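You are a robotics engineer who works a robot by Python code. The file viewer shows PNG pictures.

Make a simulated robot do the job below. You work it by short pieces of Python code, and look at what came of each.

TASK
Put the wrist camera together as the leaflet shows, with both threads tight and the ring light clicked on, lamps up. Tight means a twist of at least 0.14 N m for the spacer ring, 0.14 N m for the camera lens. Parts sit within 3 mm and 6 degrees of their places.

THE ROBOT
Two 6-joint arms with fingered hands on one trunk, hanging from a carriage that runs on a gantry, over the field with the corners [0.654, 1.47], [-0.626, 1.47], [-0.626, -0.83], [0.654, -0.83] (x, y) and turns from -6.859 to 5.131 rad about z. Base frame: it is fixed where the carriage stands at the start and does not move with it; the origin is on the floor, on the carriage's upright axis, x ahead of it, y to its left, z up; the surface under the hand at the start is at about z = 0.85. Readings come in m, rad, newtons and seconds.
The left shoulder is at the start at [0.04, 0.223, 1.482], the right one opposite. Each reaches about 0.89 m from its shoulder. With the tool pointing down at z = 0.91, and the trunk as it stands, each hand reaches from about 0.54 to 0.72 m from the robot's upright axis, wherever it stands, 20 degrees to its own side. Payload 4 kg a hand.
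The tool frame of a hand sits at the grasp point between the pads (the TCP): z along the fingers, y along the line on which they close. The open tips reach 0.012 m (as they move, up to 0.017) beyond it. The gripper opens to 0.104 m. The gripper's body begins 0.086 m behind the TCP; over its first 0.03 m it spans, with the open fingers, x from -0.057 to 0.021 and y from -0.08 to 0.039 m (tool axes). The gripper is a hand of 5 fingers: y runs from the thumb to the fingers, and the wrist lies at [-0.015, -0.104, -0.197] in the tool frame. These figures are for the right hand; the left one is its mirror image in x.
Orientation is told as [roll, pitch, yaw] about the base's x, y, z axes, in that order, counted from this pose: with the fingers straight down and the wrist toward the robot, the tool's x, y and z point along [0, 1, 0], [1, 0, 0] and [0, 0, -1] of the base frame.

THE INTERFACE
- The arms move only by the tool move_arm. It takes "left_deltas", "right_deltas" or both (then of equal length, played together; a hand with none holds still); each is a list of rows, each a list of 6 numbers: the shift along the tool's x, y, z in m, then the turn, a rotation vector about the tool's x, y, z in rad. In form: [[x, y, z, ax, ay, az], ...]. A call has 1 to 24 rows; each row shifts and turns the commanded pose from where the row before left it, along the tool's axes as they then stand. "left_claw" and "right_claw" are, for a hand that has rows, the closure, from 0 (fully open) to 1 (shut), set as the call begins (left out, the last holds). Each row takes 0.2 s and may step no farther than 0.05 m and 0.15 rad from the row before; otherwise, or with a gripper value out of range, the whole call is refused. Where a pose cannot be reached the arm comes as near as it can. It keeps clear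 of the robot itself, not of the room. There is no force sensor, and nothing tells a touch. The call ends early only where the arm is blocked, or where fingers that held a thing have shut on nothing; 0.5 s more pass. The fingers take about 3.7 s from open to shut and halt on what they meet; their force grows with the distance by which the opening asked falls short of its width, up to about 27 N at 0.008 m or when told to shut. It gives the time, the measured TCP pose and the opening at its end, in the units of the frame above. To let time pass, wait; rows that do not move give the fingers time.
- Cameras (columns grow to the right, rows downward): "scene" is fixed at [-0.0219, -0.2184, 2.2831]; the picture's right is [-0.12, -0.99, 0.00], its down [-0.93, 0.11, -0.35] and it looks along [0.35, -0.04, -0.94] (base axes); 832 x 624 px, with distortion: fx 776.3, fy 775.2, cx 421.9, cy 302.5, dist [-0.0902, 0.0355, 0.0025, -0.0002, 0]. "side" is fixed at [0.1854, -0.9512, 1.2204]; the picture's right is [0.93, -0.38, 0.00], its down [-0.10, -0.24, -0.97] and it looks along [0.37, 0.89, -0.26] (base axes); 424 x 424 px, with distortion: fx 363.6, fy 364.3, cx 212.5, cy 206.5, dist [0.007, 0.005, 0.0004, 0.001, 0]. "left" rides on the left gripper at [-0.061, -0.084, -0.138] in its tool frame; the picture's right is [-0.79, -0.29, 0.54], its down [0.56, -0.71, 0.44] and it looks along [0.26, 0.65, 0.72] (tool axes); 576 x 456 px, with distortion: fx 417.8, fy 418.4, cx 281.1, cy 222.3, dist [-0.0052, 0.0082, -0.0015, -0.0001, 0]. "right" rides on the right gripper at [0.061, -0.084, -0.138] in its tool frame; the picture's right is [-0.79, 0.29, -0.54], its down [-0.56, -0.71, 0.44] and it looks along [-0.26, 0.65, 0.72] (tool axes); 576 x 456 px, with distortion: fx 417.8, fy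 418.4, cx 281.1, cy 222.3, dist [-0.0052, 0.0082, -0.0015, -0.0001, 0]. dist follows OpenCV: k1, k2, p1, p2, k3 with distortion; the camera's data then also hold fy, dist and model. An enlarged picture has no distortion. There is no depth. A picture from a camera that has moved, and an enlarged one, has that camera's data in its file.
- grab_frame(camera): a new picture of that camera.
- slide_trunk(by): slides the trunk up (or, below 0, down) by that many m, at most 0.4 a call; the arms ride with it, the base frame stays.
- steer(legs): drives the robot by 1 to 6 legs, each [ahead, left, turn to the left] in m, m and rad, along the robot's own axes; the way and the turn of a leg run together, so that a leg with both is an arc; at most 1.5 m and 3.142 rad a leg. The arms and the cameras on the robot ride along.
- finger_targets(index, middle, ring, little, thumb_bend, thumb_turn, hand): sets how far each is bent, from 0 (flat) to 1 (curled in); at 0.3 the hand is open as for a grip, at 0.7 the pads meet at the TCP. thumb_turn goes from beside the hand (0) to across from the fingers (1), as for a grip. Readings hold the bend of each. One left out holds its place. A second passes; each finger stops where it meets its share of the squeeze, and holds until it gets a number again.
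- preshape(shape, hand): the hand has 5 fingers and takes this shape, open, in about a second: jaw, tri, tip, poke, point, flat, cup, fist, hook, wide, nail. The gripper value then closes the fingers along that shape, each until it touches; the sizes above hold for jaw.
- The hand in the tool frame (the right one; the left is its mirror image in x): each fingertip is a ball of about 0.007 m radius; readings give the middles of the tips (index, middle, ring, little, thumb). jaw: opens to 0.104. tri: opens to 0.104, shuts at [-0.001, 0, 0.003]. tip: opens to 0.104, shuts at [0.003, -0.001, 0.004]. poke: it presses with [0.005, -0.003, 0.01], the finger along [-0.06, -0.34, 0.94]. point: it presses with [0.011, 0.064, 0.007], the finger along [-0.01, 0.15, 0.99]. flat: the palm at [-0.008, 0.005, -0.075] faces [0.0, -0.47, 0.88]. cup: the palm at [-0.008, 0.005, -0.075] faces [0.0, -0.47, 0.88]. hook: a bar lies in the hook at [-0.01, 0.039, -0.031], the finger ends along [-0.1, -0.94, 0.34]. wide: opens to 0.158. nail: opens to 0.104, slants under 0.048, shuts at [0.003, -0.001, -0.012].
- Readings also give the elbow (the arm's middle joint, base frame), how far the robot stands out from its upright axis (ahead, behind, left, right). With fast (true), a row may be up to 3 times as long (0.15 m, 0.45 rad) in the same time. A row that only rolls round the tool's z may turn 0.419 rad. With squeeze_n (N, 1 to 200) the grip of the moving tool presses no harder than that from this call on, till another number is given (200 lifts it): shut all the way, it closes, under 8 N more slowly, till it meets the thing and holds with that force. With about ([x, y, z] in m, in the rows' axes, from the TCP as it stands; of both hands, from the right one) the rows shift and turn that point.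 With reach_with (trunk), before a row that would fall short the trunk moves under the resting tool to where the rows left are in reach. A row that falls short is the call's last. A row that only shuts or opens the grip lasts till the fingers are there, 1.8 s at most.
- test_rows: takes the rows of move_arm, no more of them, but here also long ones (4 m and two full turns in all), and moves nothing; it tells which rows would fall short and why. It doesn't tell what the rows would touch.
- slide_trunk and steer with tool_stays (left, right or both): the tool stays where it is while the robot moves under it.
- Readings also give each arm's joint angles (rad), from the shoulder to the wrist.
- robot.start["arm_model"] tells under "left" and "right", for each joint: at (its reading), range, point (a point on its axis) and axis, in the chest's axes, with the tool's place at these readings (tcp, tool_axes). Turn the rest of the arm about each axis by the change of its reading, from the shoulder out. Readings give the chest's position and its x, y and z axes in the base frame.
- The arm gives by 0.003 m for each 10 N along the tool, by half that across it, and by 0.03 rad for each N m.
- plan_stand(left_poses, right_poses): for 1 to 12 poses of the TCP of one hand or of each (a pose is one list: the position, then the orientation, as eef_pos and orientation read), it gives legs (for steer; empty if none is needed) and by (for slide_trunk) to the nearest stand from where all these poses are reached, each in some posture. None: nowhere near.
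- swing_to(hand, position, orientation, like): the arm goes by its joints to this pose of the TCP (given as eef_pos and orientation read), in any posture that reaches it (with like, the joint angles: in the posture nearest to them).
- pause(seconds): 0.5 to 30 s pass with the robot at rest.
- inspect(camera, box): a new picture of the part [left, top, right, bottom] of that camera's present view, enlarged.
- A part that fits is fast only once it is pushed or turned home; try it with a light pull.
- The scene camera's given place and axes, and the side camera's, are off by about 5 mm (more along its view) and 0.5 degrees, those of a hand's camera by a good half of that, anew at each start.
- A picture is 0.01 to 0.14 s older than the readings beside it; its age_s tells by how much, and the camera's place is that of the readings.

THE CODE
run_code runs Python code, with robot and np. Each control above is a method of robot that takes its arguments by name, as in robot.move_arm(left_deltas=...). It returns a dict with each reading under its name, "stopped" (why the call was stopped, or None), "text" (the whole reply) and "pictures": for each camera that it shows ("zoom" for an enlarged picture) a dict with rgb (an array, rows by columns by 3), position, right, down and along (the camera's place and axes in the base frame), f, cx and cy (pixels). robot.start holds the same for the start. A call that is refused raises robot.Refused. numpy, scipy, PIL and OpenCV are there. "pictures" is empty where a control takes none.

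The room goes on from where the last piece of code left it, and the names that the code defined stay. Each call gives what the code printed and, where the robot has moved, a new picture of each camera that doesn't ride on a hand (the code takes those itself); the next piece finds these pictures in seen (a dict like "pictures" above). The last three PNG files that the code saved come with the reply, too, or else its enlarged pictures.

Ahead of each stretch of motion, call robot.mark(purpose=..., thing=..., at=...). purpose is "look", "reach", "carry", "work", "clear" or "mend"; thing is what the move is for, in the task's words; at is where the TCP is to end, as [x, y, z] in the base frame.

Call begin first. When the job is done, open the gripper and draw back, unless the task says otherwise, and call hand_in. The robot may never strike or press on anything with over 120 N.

Request:
begin()

```text
The code runs in /workdir/runs/start0.
time_s: 0.0
left_eef_pos: [0.592, 0.4245, 1.0954]
left_orientation: [0.0, 0.001, 0.002]
left_grip_width: 0.1035
left_shape: jaw
left_bend: [0.3, 0.3, 0.3, 0.3, 0.3, 0.98]
left_fingertips: [[-0.0108, 0.0583, 0.0032], [0.0102, 0.0597, 0.0034], [0.0309, 0.059, -0.0001], [0.0546, 0.0552, -0.0174], [0.0005, -0.0591, 0.0017]]
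left_joint angles: [0.401, 0.415, 0.0, 1.545, 0.417, -1.304, -0.01]
left_elbow: [0.1894, 0.3618, 1.2061]
right_eef_pos: [0.3825, -0.399, 1.0949]
right_orientation: [0.0, 0.0, -0.001]
right_grip_width: 0.1036
right_shape: jaw
right_bend: [0.3, 0.3, 0.3, 0.3, 0.3, 0.98]
right_fingertips: [[0.0109, 0.0578, 0.003], [-0.0099, 0.0584, 0.0038], [-0.0307, 0.0591, 0.0], [-0.0555, 0.0541, -0.0172], [0.0, -0.0593, 0.002]]
right_joint angles: [-0.531, 1.052, 0.0, 2.276, 0.422, -0.951, 0.761]
right_elbow: [-0.0233, -0.5236, 1.3199]
trunk travel left (down, up): [-0.655, 0.145]
robot x, y, heading: [-0.0016, 0.0012, 0.001]
stands out: [0.668, 0.098, 0.487, 0.604]
chest position: [0.0002, -0.0002, 1.4814]
chest axes: [[1.0, 0.0, 0.0], [0.0, 1.0, 0.0], [0.0, 0.0, 1.0]]
at 0 s; pictures: scene, side
```

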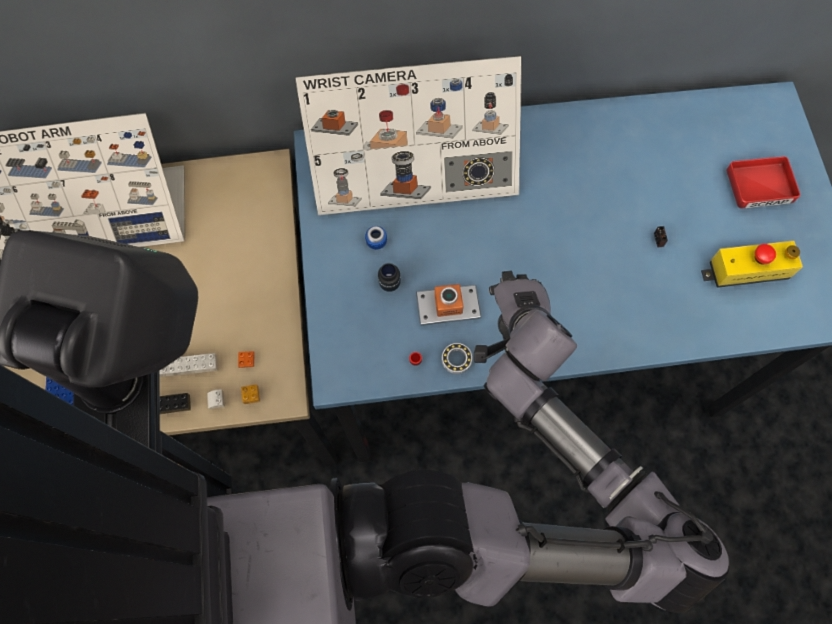

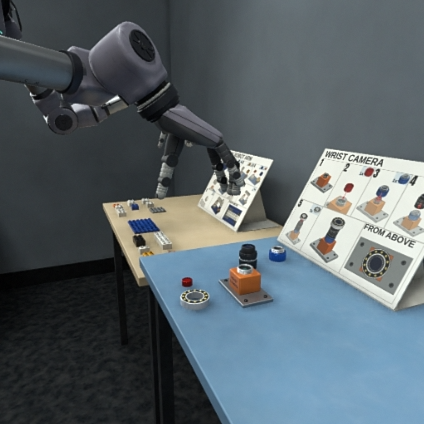

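```python
from PIL import Image
import cv2
def save(p,name):
    Image.fromarray(np.asarray(p['rgb']).astype(np.uint8)).save(name)
r=robot.inspect(camera='scene',box=[290,50,530,220]); save(r['pictures']['zoom'],'a.png'); print({k:v for k,v in r['pictures']['zoom'].items() if k!='rgb'}, r['pictures']['zoom']['rgb'].shape)
r=robot.inspect(camera='scene',box=[350,215,510,385]); save(r['pictures']['zoom'],'b.png')
r=robot.inspect(camera='side',box=[170,225,300,325]); save(r['pictures']['zoom'],'c.png')
print(robot.start.keys()); print(robot.start['arm_model'])
```

```text
{'position': array([-0.0219, -0.2184,  2.2831]), 'right': array([-0.1218, -0.9926,  0.    ]), 'down': array([-0.9283,  0.1139, -0.3539]), 'along': array([ 0.3512, -0.0431, -0.9353]), 'f': 2655.2, 'cx': 457.2, 'cy': 893.9, 'age_s': 0.091} (627, 832, 3)
dict_keys(['stopped', 'text', 'time_s', 'left_eef_pos', 'left_orientation', 'left_grip_width', 'left_shape', 'left_bend', 'left_fingertips', 'left_joint angles', 'left_elbow', 'right_eef_pos', 'right_orientation', 'right_grip_width', 'right_shape', 'right_bend', 'right_fingertips', 'right_joint angles', 'right_elbow', 'trunk travel left (down, up)', 'robot x, y, heading', 'stands out', 'chest position', 'chest axes', 'pictures', 'arm_model'])
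{'left': {'at': [0.40212, 0.41486, 0.0, 1.54497, 0.41644, -1.30324, -0.01012], 'range': [[-1.15192, 2.96706], [-0.40143, 2.56563], [0.0, 0.0], [0.03491, 2.51327], [-2.86234, 2.86234], [-2.00713, 2.00713], [-3.00197, 3.00197]], 'point': [[0.04, 0.1524, 0.0], [0.04, 0.223, 0.0], [0.077, 0.2646, -0.0869], [0.1911, 0.3617, -0.278], [0.2931, 0.3749, -0.2672], [0.4876, 0.4397, -0.19], [0.5208, 0.4397, -0.2339]], 'axis': [[0.0, -1.0, 0.0], [0.9203, 0.0, 0.3913], [0.0, 0.0, 0.0], [0.1577, -0.9152, -0.3709], [-0.9292, -0.0104, -0.3694], [0.009, -0.9999, 0.0054], [-0.6019, -0.0011, 0.7985]], 'slides': [False, False, False, False, False, False, False], 'tcp': [0.5921, 0.4249, -0.3872], 'tool_axes': [[-0.001, 1.0, 0.0006], [1.0, 0.001, 0.0002], [0.0001, 0.0006, -1.0]]}, 'right': {'at': [-0.5311, 1.05226, 0.0, 2.27521, 0.42272, -0.95138, 0.76184], 'range': [[-1.15192, 2.96706], [-0.40143, 2.56563], [0.0, 0.0], [0.03491, 2.51327], [-2.86234, 2.86234], [-2.00713, 2.00713], [-3.00197, 3.00197]], 'point': [[0.04, -0.1523, 0.0], [0.04, -0.223, 0.0], [0.0141, -0.3127, -0.0441], [-0.0203, -0.5219, -0.1624], [0.0718, -0.4863, -0.193], [0.2785, -0.4134, -0.1899], [0.3116, -0.4134, -0.2339]], 'axis': [[0.0, -1.0, 0.0], [-0.8623, 0.0, 0.5065], [0.0, 0.0, 0.0], [0.4399, -0.4957, 0.7489], [0.8196, 0.5625, -0.1091], [0.5518, -0.7235, 0.4148], [0.6015, 0.0007, -0.7989]], 'slides': [False, False, False, False, False, False, False], 'tcp': [0.3829, -0.3983, -0.3872], 'tool_axes': [[-0.0005, 1.0, 0.0005], [1.0, 0.0005, -0.0004], [-0.0004, 0.0005, -1.0]]}}
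at 0 s; pictures: a.png, b.png, c.png
```

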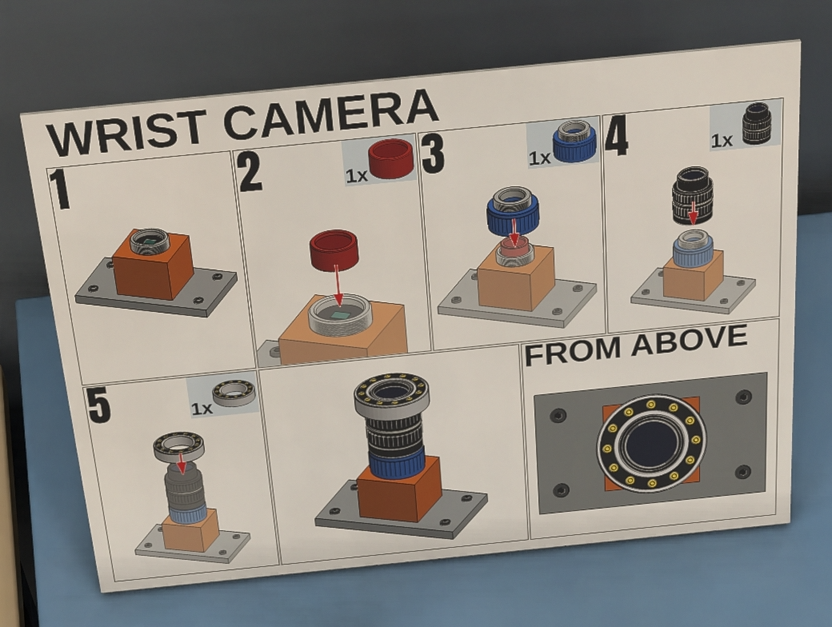

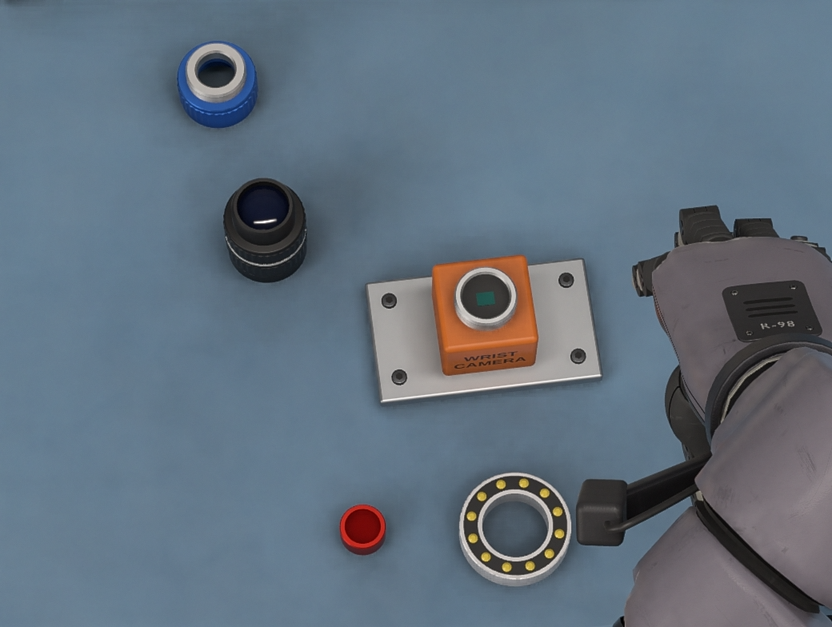

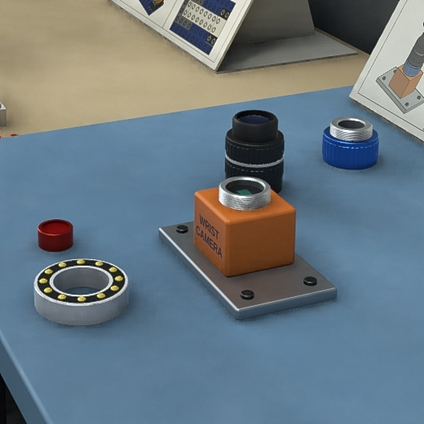

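```python
r=robot.inspect(camera='scene',box=[355,75,465,160]); save(r['pictures']['zoom'],'a.png')
r=robot.inspect(camera='scene',box=[425,65,525,150]); save(r['pictures']['zoom'],'b.png')
r=robot.inspect(camera='scene',box=[315,135,445,215]); save(r['pictures']['zoom'],'c.png')
```

```text
at 0 s; pictures: a.png, b.png, c.png
```

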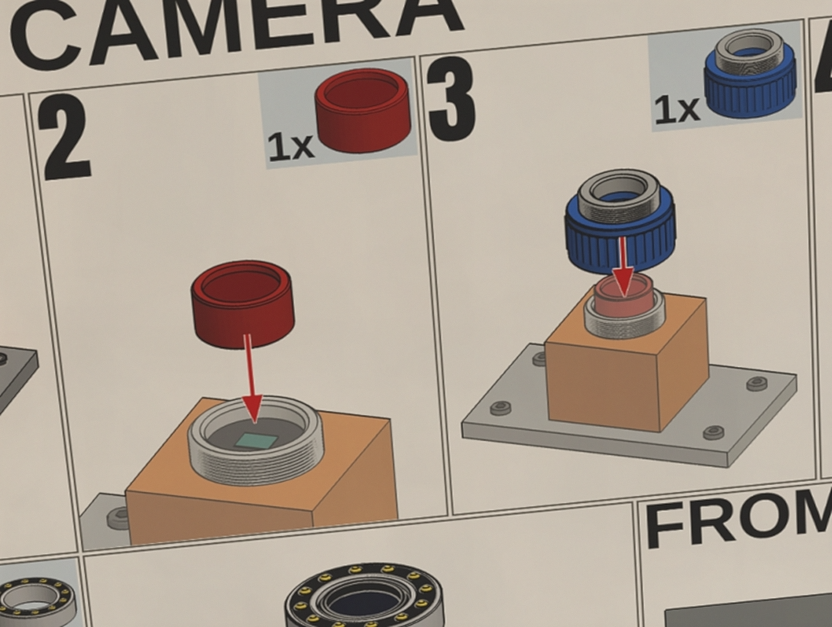

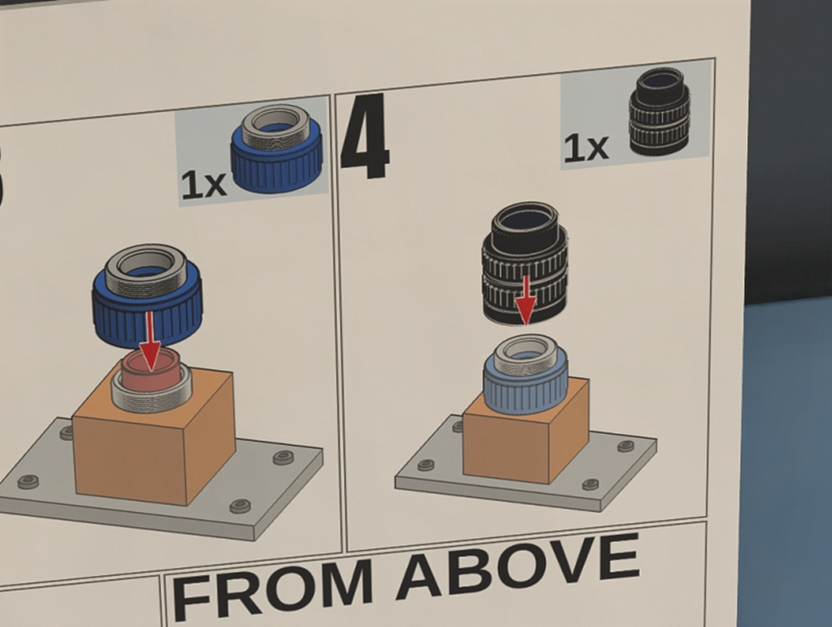

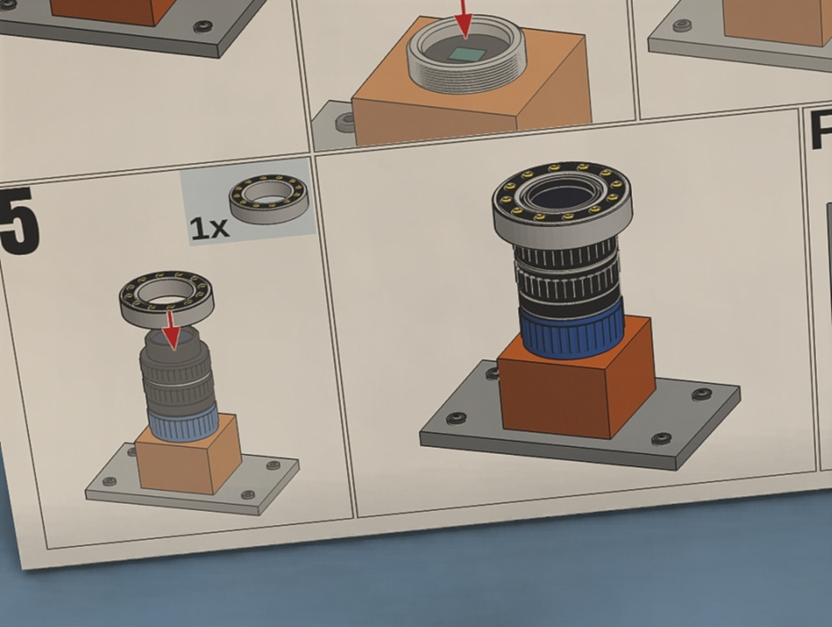

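```python
r=robot.grab_frame(camera='right'); p=r['pictures']['right']; save(p,'a.png'); print({k:v for k,v in p.items() if k!='rgb'})
r=robot.inspect(camera='scene',box=[630,140,820,300]); save(r['pictures']['zoom'],'b.png')
r=robot.inspect(camera='side',box=[270,140,424,310]); save(r['pictures']['zoom'],'c.png')
print({k:v for k,v in robot.start['pictures']['scene'].items() if k!='rgb'})
print({k:v for k,v in robot.start['pictures']['side'].items() if k!='rgb'})
```

```text
{'position': array([ 0.2995, -0.338 ,  1.2325]), 'right': array([ 0.2897, -0.7896,  0.541 ]), 'down': array([-0.7054, -0.5581, -0.4369]), 'along': array([ 0.6469, -0.2551, -0.7187]), 'f': 417.8, 'cx': 281.1, 'cy': 222.3, 'fy': 418.4, 'dist': array([-0.0052,  0.0082, -0.0015, -0.0001,  0.    ]), 'model': 'radial', 'age_s': 0.043}
{'position': array([-0.0219, -0.2184,  2.2831]), 'right': array([-0.1218, -0.9926,  0.    ]), 'down': array([-0.9283,  0.1139, -0.3539]), 'along': array([ 0.3512, -0.0431, -0.9353]), 'f': 776.3, 'cx': 421.9, 'cy': 302.5, 'fy': 775.2, 'dist': array([-0.0902,  0.0355,  0.0025, -0.0002,  0.    ]), 'model': 'radial', 'age_s': 0.091}
{'position': array([ 0.1854, -0.9512,  1.2204]), 'right': array([ 0.9254, -0.3789,  0.    ]), 'down': array([-0.0966, -0.236 , -0.9669]), 'along': array([ 0.3664,  0.8948, -0.255 ]), 'f': 363.6, 'cx': 212.5, 'cy': 206.5, 'fy': 364.3, 'dist': array([0.007 , 0.005 , 0.0004, 0.001 , 0.    ]), 'model': 'radial', 'age_s': 0.116}
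at 0 s; pictures: a.png, b.png, c.png
```

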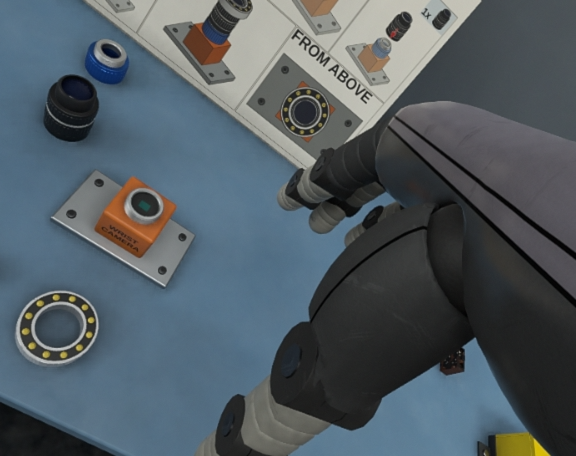

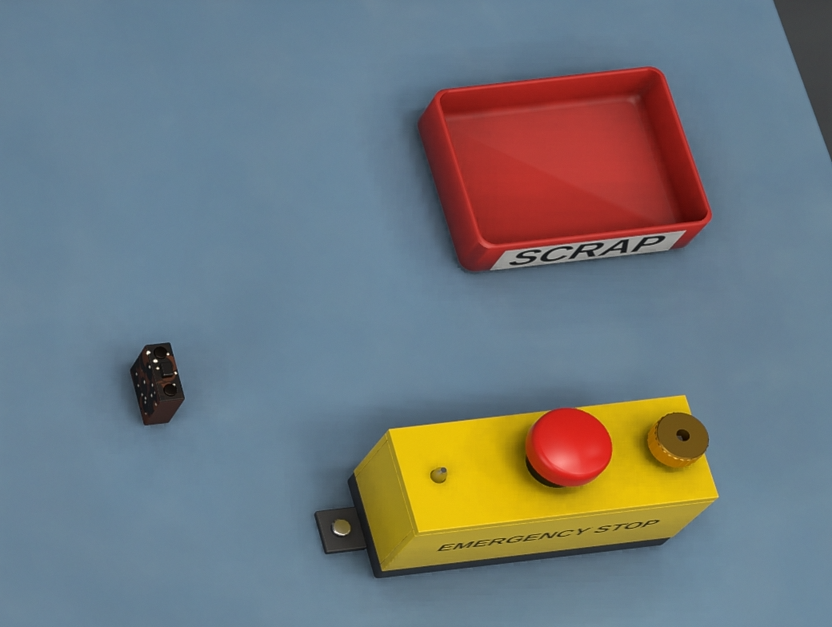

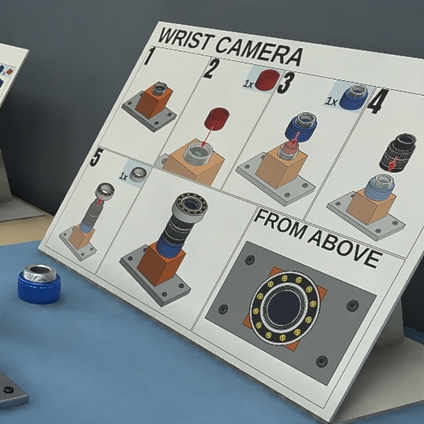

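```python
from scipy.spatial.transform import Rotation as Rot
from scipy.optimize import least_squares
def zoom(cam,box):
    return robot.inspect(camera=cam,box=[int(round(b)) for b in box])['pictures']['zoom']
def ray(p,u,v):
    if 'dist' in p:
        K=np.array([[p['f'],0,p['cx']],[0,p['fy'],p['cy']],[0,0,1]])
        x,y=cv2.undistortPoints(np.array([[[u,v]]],float),K,np.array(p['dist'],float))[0,0]
    else:
        x=(u-p['cx'])/p['f']; y=(v-p['cy'])/p['f']
    d=x*np.array(p['right'])+y*np.array(p['down'])+np.array(p['along'])
    return np.array(p['position']),d/np.linalg.norm(d)
def proj(p,P):
    P=np.atleast_2d(P)-np.array(p['position'])
    c=np.stack([P@p['right'],P@p['down'],P@p['along']],1)
    if 'dist' in p:
        K=np.array([[p['f'],0,p['cx']],[0,p['fy'],p['cy']],[0,0,1]])
        return cv2.projectPoints(c,np.zeros(3),np.zeros(3),K,np.array(p['dist'],float))[0][:,0]
    return np.stack([c[:,0]/c[:,2]*p['f']+p['cx'],c[:,1]/c[:,2]*p['f']+p['cy']],1)
def onz(p,u,v,z):
    o,d=ray(p,u,v); return o+d*(z-o[2])/d[2]
def tri(obs):
    A=np.zeros((3,3));b=np.zeros(3);rs=[]
    for p,u,v in obs:
        o,d=ray(p,u,v);M=np.eye(3)-np.outer(d,d);A+=M;b+=M@o;rs.append((o,M))
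    X=np.linalg.solve(A,b)
    return X,[round(float(np.linalg.norm(M@(X-o)))*1000,1) for o,M in rs]
Z={}
Z['sc_base']=zoom('scene',[400,265,500,340]); save(Z['sc_base'],'a.png')
Z['sd_base']=zoom('side',[212,245,282,315]); save(Z['sd_base'],'b.png')
Z['r_base']=zoom('right',[45,160,205,295]); save(Z['r_base'],'c.png')
for k in Z: print(k,Z[k]['rgb'].shape,Z[k]['f'],Z[k]['cx'],Z[k]['cy'])
```

```text
sc_base (627, 832, 3) 6446.4 182.1 313.5
sd_base (424, 424, 3) 2204.3 3.0 -232.4
r_base (454, 576, 3) 1405.6 813.4 209.2
at 0 s; pictures: a.png, b.png, c.png
```

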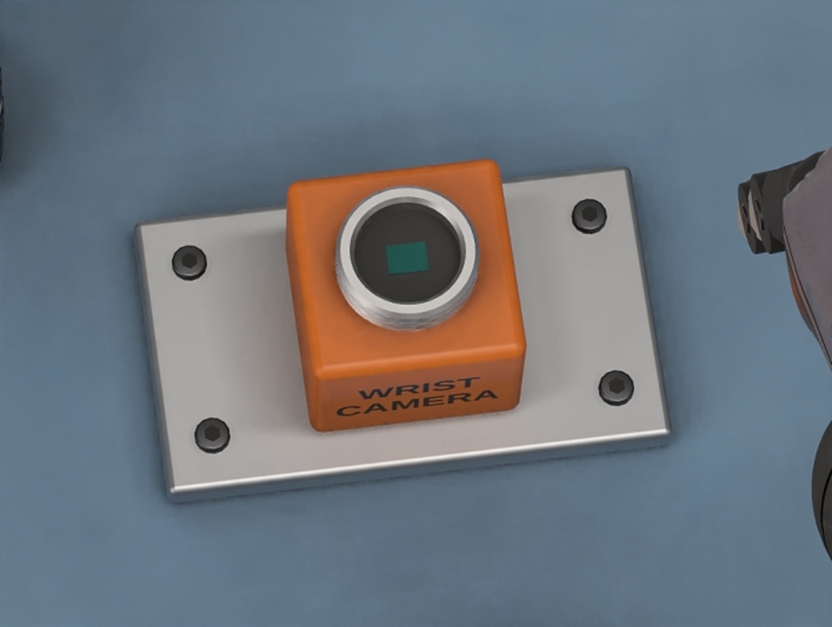

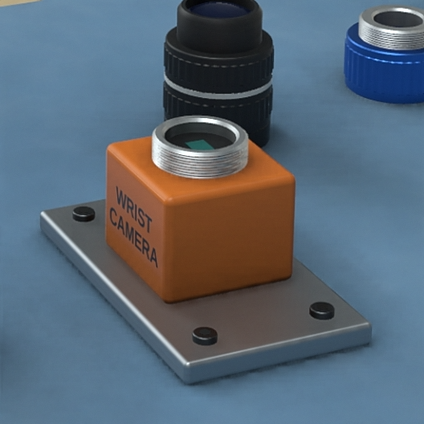

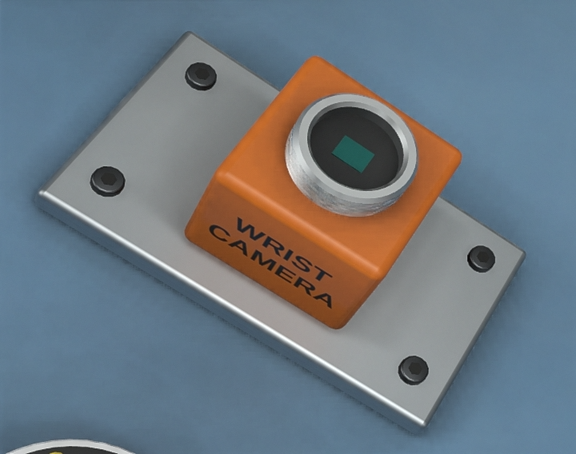

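```python
Z['sc_ls']=zoom('scene',[335,220,435,295]); save(Z['sc_ls'],'a.png')
Z['sd_ls']=zoom('side',[227,222,297,292]); save(Z['sd_ls'],'b.png')
Z['r_ls']=zoom('right',[15,30,160,148]); save(Z['r_ls'],'c.png')
```

```text
at 0 s; pictures: a.png, b.png, c.png
```

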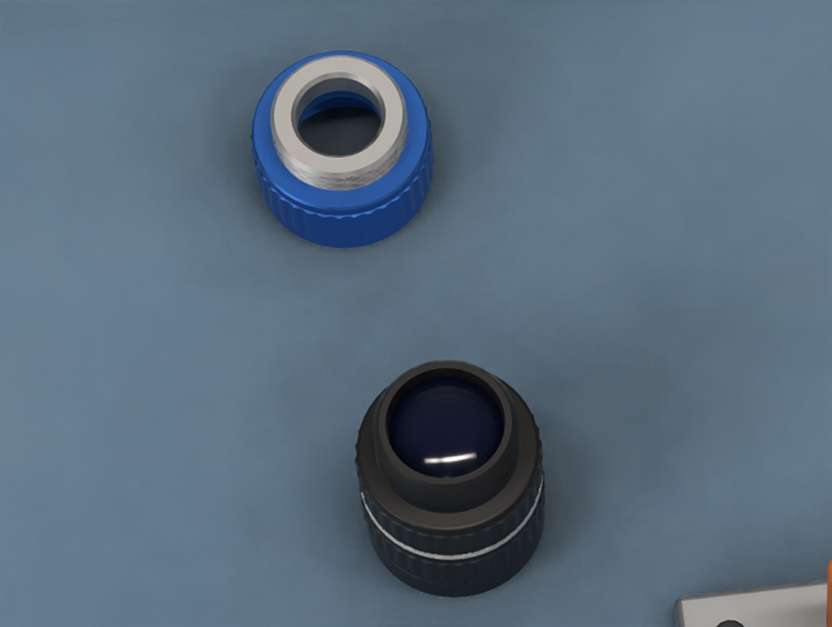

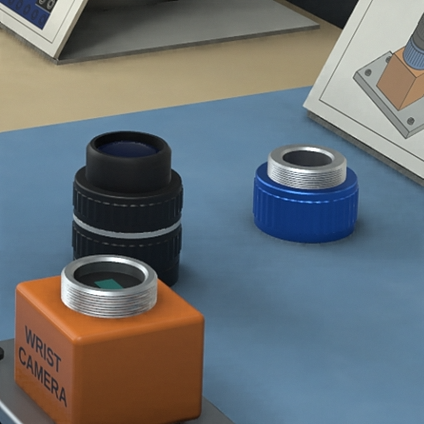

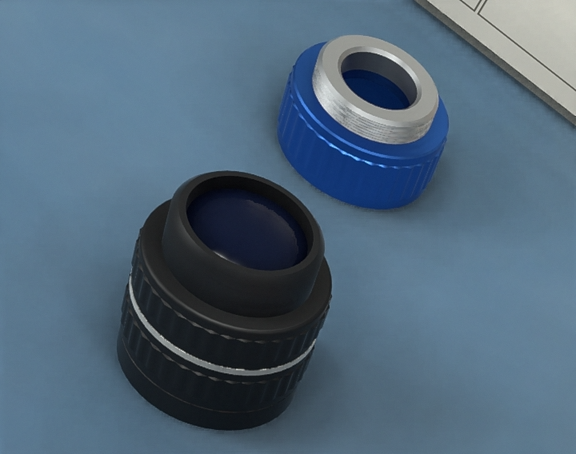

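```python
Z['sc_fr']=zoom('scene',[392,320,492,395]); save(Z['sc_fr'],'a.png')
Z['sd_fr']=zoom('side',[160,258,230,328]); save(Z['sd_fr'],'b.png')
Z['r_fr']=zoom('right',[0,280,120,375]); save(Z['r_fr'],'c.png')
```

```text
at 0 s; pictures: a.png, b.png, c.png
```

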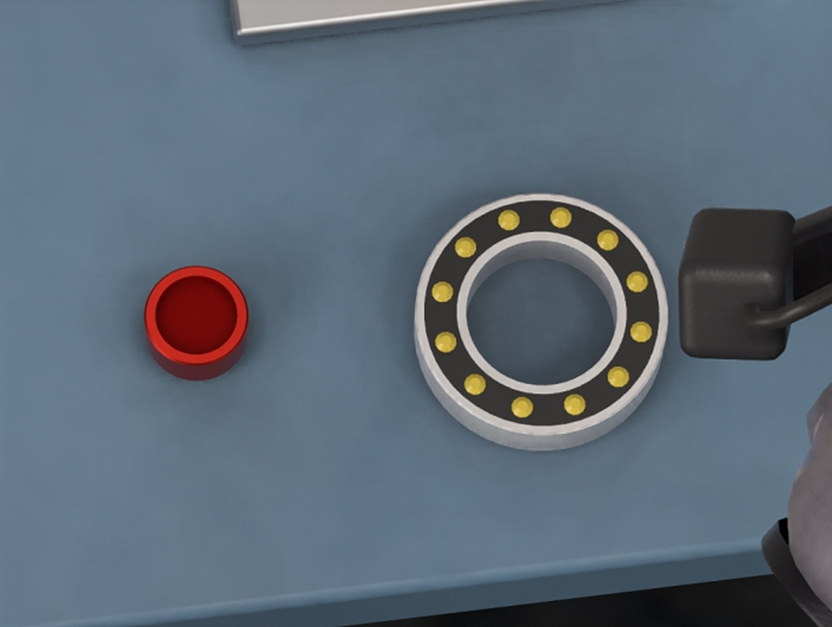

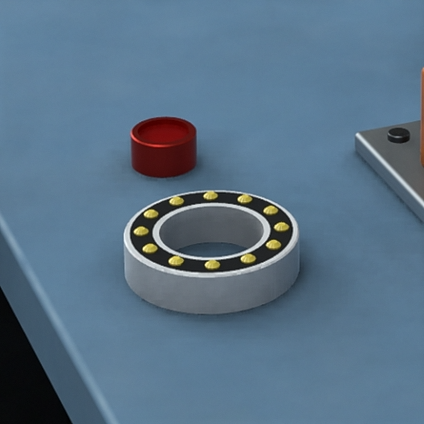

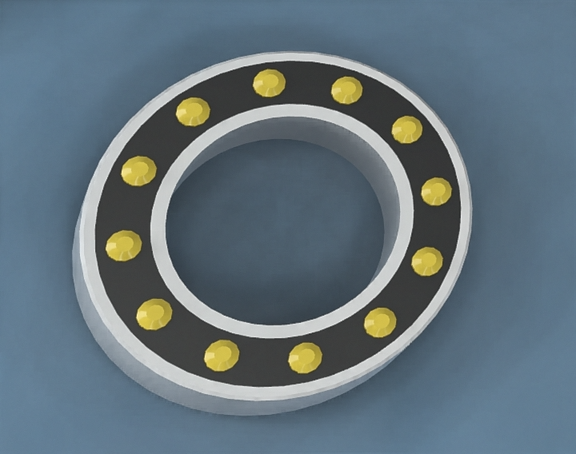

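```python
obs={
'S1':[('sc_base',189,261),('r_base',201,74)],
'S2':[('sc_base',212,433),('r_base',108,179),('sd_base',83,211)],
'S3':[('sc_base',589,214),('r_base',482,257),('sd_base',322,308)],
'S4':[('sc_base',616,385),('r_base',414,368),('sd_base',205,333)],
'sensor':[('sc_base',407,258),('r_base',353,154)],
'neck':[('sc_base',407.5,249.5),('r_base',355,145),('sd_base',200.5,133.5)],
'spacer':[('sc_ls',339.5,114),('r_ls',380,79),('sd_ls',307.5,157.5)],
'lens':[('sc_ls',444.5,422),('r_ls',249,221),('sd_ls',128.5,146)],
'filter':[('sc_fr',196,314),('sd_fr',163.5,131)],
'ring':[('sc_fr',542,312),('r_fr',283,219),('sd_fr',211.5,230)],
}
for k,o in obs.items():
    X,e=tri([(Z[n],u,v) for n,u,v in o]); print(k,X.round(4),e)
print(robot.start['text'])
```

```text
S1 [ 0.5084 -0.2861  0.9069] [1.4, 1.4]
S2 [ 0.4878 -0.2846  0.8627] [7.0, 6.9, 2.1]
S3 [ 0.5316 -0.3798  0.8623] [7.0, 6.8, 1.9]
S4 [ 0.4884 -0.3797  0.8618] [7.3, 6.8, 1.6]
sensor [ 0.4845 -0.3303  0.9524] [0.5, 0.5]
neck [ 0.5097 -0.332   0.9089] [6.6, 6.5, 2.2]
spacer [ 0.6666 -0.2082  0.8846] [5.3, 6.3, 3.5]
lens [ 0.5735 -0.2241  0.9089] [5.8, 6.7, 3.2]
filter [ 0.405  -0.2588  0.864 ] [3.9, 3.9]
ring [ 0.3988 -0.3334  0.8649] [7.8, 6.7, 1.8]
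time_s: 0.0
left_eef_pos: [0.592, 0.4245, 1.0954]
left_orientation: [0.0, 0.001, 0.002]
left_grip_width: 0.1035
left_shape: jaw
left_bend: [0.3, 0.3, 0.3, 0.3, 0.3, 0.98]
left_fingertips: [[-0.0108, 0.0583, 0.0032], [0.0102, 0.0597, 0.0034], [0.0309, 0.059, -0.0001], [0.0546, 0.0552, -0.0174], [0.0005, -0.0591, 0.0017]]
left_joint angles: [0.401, 0.415, 0.0, 1.545, 0.417, -1.304, -0.01]
left_elbow: [0.1894, 0.3618, 1.2061]
right_eef_pos: [0.3825, -0.399, 1.0949]
right_orientation: [0.0, 0.0, -0.001]
right_grip_width: 0.1036
right_shape: jaw
right_bend: [0.3, 0.3, 0.3, 0.3, 0.3, 0.98]
right_fingertips: [[0.0109, 0.0578, 0.003], [-0.0099, 0.0584, 0.0038], [-0.0307, 0.0591, 0.0], [-0.0555, 0.0541, -0.0172], [0.0, -0.0593, 0.002]]
right_joint angles: [-0.531, 1.052, 0.0, 2.276, 0.422, -0.951, 0.761]
right_elbow: [-0.0233, -0.5236, 1.3199]
trunk travel left (down, up): [-0.655, 0.145]
robot x, y, heading: [-0.0016, 0.0012, 0.001]
stands out: [0.668, 0.098, 0.487, 0.604]
chest position: [0.0002, -0.0002, 1.4814]
chest axes: [[1.0, 0.0, 0.0], [0.0, 1.0, 0.0], [0.0, 0.0, 1.0]]
at 0 s; pictures: none, as the robot has not moved
```

```python
def camtype(n): return {'sc':'scene','sd':'side','r':'right','l':'left'}[n.split('_')[0]]
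CORR={'scene':np.zeros(6),'side':np.zeros(6),'right':np.zeros(6),'left':np.zeros(6)}
def corr(p,c):
    q=dict(p); M=np.stack([p['right'],p['down'],p['along']],1)
    q['position']=np.array(p['position'])+M@c[:3]
    M2=M@Rot.from_rotvec(c[3:]).as_matrix()
    q['right'],q['down'],q['along']=M2[:,0],M2[:,1],M2[:,2]
    return q
def C(n): return corr(Z[n],CORR[camtype(n)])
SIG={'scene':np.array([.004,.004,.007,.006,.006,.006]),'side':np.array([.004,.004,.007,.006,.006,.006]),'right':np.array([.002,.002,.003,.0035,.0035,.0035])}
PT={k:tri([(Z[n],u,v) for n,u,v in o])[0] for k,o in obs.items()}
PT['S1']=np.array([0.53,-0.285,0.862]);PT['sensor']=np.array([0.51,-0.332,0.904])
def bundle():
    keys=list(obs); cams=['scene','side','right']
    def f(x):
        cc={c:x[6*i:6*i+6] for i,c in enumerate(cams)}; P=dict(zip(keys,x[18:].reshape(-1,3)))
        res=[cc[c]/SIG[c] for c in cams]
        cache={}
        for k in keys:
            for n,u,v in obs[k]:
                if n not in cache: cache[n]=corr(Z[n],cc[camtype(n)])
                res.append((proj(cache[n],P[k])[0]-[u,v])/1.2)
        res.append([(P['S1'][2]-P[s][2])/0.0002 for s in('S2','S3','S4')])
        res.append((P['sensor'][:2]-P['neck'][:2])/0.0002)
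        return np.concatenate(res)
    x0=np.concatenate([CORR[c] for c in cams]+[PT[k] for k in keys])
    s=least_squares(f,x0,x_scale=0.001)
    for i,c in enumerate(cams): CORR[c]=s.x[6*i:6*i+6]; print(c,CORR[c].round(4))
    for k,P in zip(keys,s.x[18:].reshape(-1,3)): PT[k]=P; print(k,P.round(4))
    print('cost',s.cost,len(s.fun))
bundle()
AM=robot.start['arm_model']['right']
R0=np.array([[0,1,0],[1,0,0],[0,0,-1.]]).T
def Rof(o): return Rot.from_euler('xyz',o).as_matrix()@R0
def fk(q,AM=AM):
    R=np.eye(3);t=np.zeros(3);pts=[]
    for i in range(7):
        a=np.array(AM['axis'][i]);p=np.array(AM['point'][i]);pts.append(R@p+t)
        if np.linalg.norm(a)<.1: continue
        Ri=Rot.from_rotvec(a/np.linalg.norm(a)*(q[i]-AM['at'][i])).as_matrix()
        t=R@(p-Ri@p)+t;R=R@Ri
    return R@np.array(AM['tcp'])+t,R@np.array(AM['tool_axes']).T,pts
idx=[0,1,3,4,5,6];lo=np.array(AM['range'])[idx,0];hi=np.array(AM['range'])[idx,1]
def ik(P,R,q0,chest=np.array([0,0,1.4814]),head=0):
    Rc=Rot.from_euler('z',head).as_matrix();Pl=Rc.T@(np.array(P)-chest);Rl=Rc.T@R
    def f(x):
        q=np.zeros(7);q[idx]=x;p,r,_=fk(q)
        return np.concatenate([p-Pl,0.2*Rot.from_matrix(r@Rl.T).as_rotvec()])
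    s=least_squares(f,np.clip(np.array(q0)[idx],lo+1e-3,hi-1e-3),bounds=(lo,hi))
    q=np.zeros(7);q[idx]=s.x;return q,np.linalg.norm(s.fun)
for sg in (1,-1):
    q=np.array(AM['at'])
    for yaw in range(0,181*sg,15*sg):
        q,e=ik([0.51,-0.332,0.915],Rof([0,0,np.radians(yaw)]),q)
        print(yaw,q.round(2),round(e,4),(fk(q)[2][3]+[0,0,1.4814]).round(2))
        if e>0.01:break
```

```text
scene [-0.0014 -0.0013  0.0006  0.0062 -0.0044  0.0026]
side [-0.0001 -0.001  -0.0011  0.0023  0.0024 -0.    ]
right [-0.      0.0005  0.0003 -0.0006 -0.0004 -0.0024]
S1 [ 0.5376 -0.2805  0.8612]
S2 [ 0.4938 -0.2806  0.8612]
S3 [ 0.5376 -0.3763  0.8612]
S4 [ 0.4938 -0.3763  0.8612]
sensor [ 0.5156 -0.3286  0.9031]
neck [ 0.5156 -0.3284  0.9079]
spacer [ 0.6756 -0.2027  0.8817]
lens [ 0.581  -0.2191  0.9068]
filter [ 0.4131 -0.2513  0.8636]
ring [ 0.4033 -0.33    0.8652]
cost 5.24898621172277 77
0 [ 0.08  0.15  0.    1.48  0.16 -0.92 -0.02] 0.0 [ 0.1  -0.28  1.14]
15 [ 0.1   0.22  0.    1.48  0.43 -0.97 -0.35] 0.0 [ 0.11 -0.3   1.15]
30 [ 0.15  0.28  0.    1.43  0.66 -1.05 -0.66] 0.0 [ 0.12 -0.32  1.16]
45 [ 0.23  0.32  0.    1.34  0.83 -1.17 -0.96] 0.0 [ 0.14 -0.33  1.17]
60 [ 0.32  0.33  0.    1.21  0.92 -1.31 -1.25] 0.0 [ 0.17 -0.33  1.18]
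75 [ 0.44  0.32  0.    1.04  0.93 -1.46 -1.53] 0.0 [ 0.21 -0.33  1.2 ]
90 [ 0.58  0.29  0.    0.82  0.88 -1.57 -1.81] 0.0 [ 0.25 -0.32  1.22]
105 [ 0.81  0.25  0.    0.41  0.74 -1.58 -2.17] 0.0 [ 0.3  -0.31  1.27]
120 [ 0.87  0.21  0.    0.3   0.6  -1.61 -2.39] 0.0099 [ 0.32 -0.29  1.29]
135 [ 0.89  0.17  0.    0.28  0.46 -1.66 -2.59] 0.0174 [ 0.32 -0.28  1.29]
0 [ 0.08  0.15  0.    1.48  0.16 -0.92 -0.02] 0.0 [ 0.1  -0.28  1.14]
-15 [ 0.08  0.09  0.    1.45 -0.11 -0.91  0.32] 0.0 [ 0.1  -0.25  1.14]
-30 [ 0.1   0.03  0.    1.4  -0.35 -0.95  0.65] 0.0 [ 0.1  -0.23  1.14]
-45 [ 0.14 -0.02  0.    1.32 -0.54 -1.04  0.96] 0.0 [ 0.12 -0.22  1.14]
-60 [ 0.2  -0.05  0.    1.23 -0.66 -1.16  1.24] 0.0 [ 0.14 -0.2   1.15]
-75 [ 0.27 -0.07  0.    1.12 -0.73 -1.29  1.5 ] 0.0 [ 0.16 -0.2   1.16]
-90 [ 0.36 -0.08  0.    0.99 -0.73 -1.42  1.74] 0.0 [ 0.19 -0.19  1.17]
-105 [ 0.47 -0.08  0.    0.84 -0.68 -1.54  1.98] 0.0 [ 0.22 -0.2   1.19]
-120 [ 0.58 -0.07  0.    0.66 -0.59 -1.62  2.23] 0.0 [ 0.25 -0.2   1.21]
-135 [ 0.73 -0.05  0.    0.4  -0.46 -1.64  2.49] 0.0 [ 0.29 -0.21  1.25]
-150 [ 0.89 -0.02  0.    0.12 -0.31 -1.58  2.73] 0.0061 [ 0.33 -0.21  1.29]
-165 [ 0.9   0.01  0.    0.15 -0.16 -1.63  2.91] 0.0148 [ 0.33 -0.23  1.29]
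at 0 s; pictures: none, as the robot has not moved
```

```python
def circ(c,r,z,n=90):
    a=np.linspace(0,2*np.pi,n,endpoint=False);return np.stack([c[0]+r*np.cos(a),c[1]+r*np.sin(a),np.full(n,z)],1)
def overlay(p,circles=(),pts=(),s=1,col=(0,255,0)):
    im=cv2.resize(np.asarray(p['rgb']).astype(np.uint8),None,fx=s,fy=s,interpolation=cv2.INTER_CUBIC)
    for c in circles:
        P=c if isinstance(c,np.ndarray) else circ(*c)
        for u,v in proj(p,P): cv2.circle(im,(int(round(((u+.5)*s-.5)*16)),int(round(((v+.5)*s-.5)*16))),10,col,-1,cv2.LINE_AA,4)
    for P in pts:
        u,v=proj(p,P)[0];cv2.drawMarker(im,(int(round((u+.5)*s-.5)),int(round((v+.5)*s-.5))),(255,0,255),cv2.MARKER_CROSS,12,1)
    return im
def sv(im,name): Image.fromarray(im).save(name)
def hcat(ims):
    h=max(i.shape[0] for i in ims);return np.concatenate([np.pad(i,((0,h-i.shape[0]),(0,0),(0,0))) for i in ims],1)
T=0.8502
cs=[(PT['neck'],.0165,.900),(PT['neck'],.0155,.908),(PT['neck'],.0125,.903),
(PT['filter'],.012,T),(PT['filter'],.012,T+.0135),
(PT['ring'],.029,T),(PT['ring'],.029,T+.014),(PT['ring'],.017,T+.0145),
(PT['spacer'],.0215,T),(PT['spacer'],.021,T+.023),(PT['spacer'],.0165,T+.0235),(PT['spacer'],.0155,T+.0315),
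(PT['lens'],.021,T),(PT['lens'],.021,T+.043),(PT['lens'],.0165,T+.044),(PT['lens'],.0155,T+.0565)]
sv(hcat([overlay(C('sd_base'),cs,s=2),overlay(C('r_base'),cs,s=1.6)]),'a.png')
sv(hcat([overlay(C('sd_ls'),cs,s=2),overlay(C('r_ls'),cs,s=1.6)]),'b.png')
sv(hcat([overlay(C('sd_fr'),cs,s=2),overlay(C('sc_fr'),cs,s=1.2)]),'c.png')
```

```text
at 0 s; pictures: a.png, b.png, c.png
```

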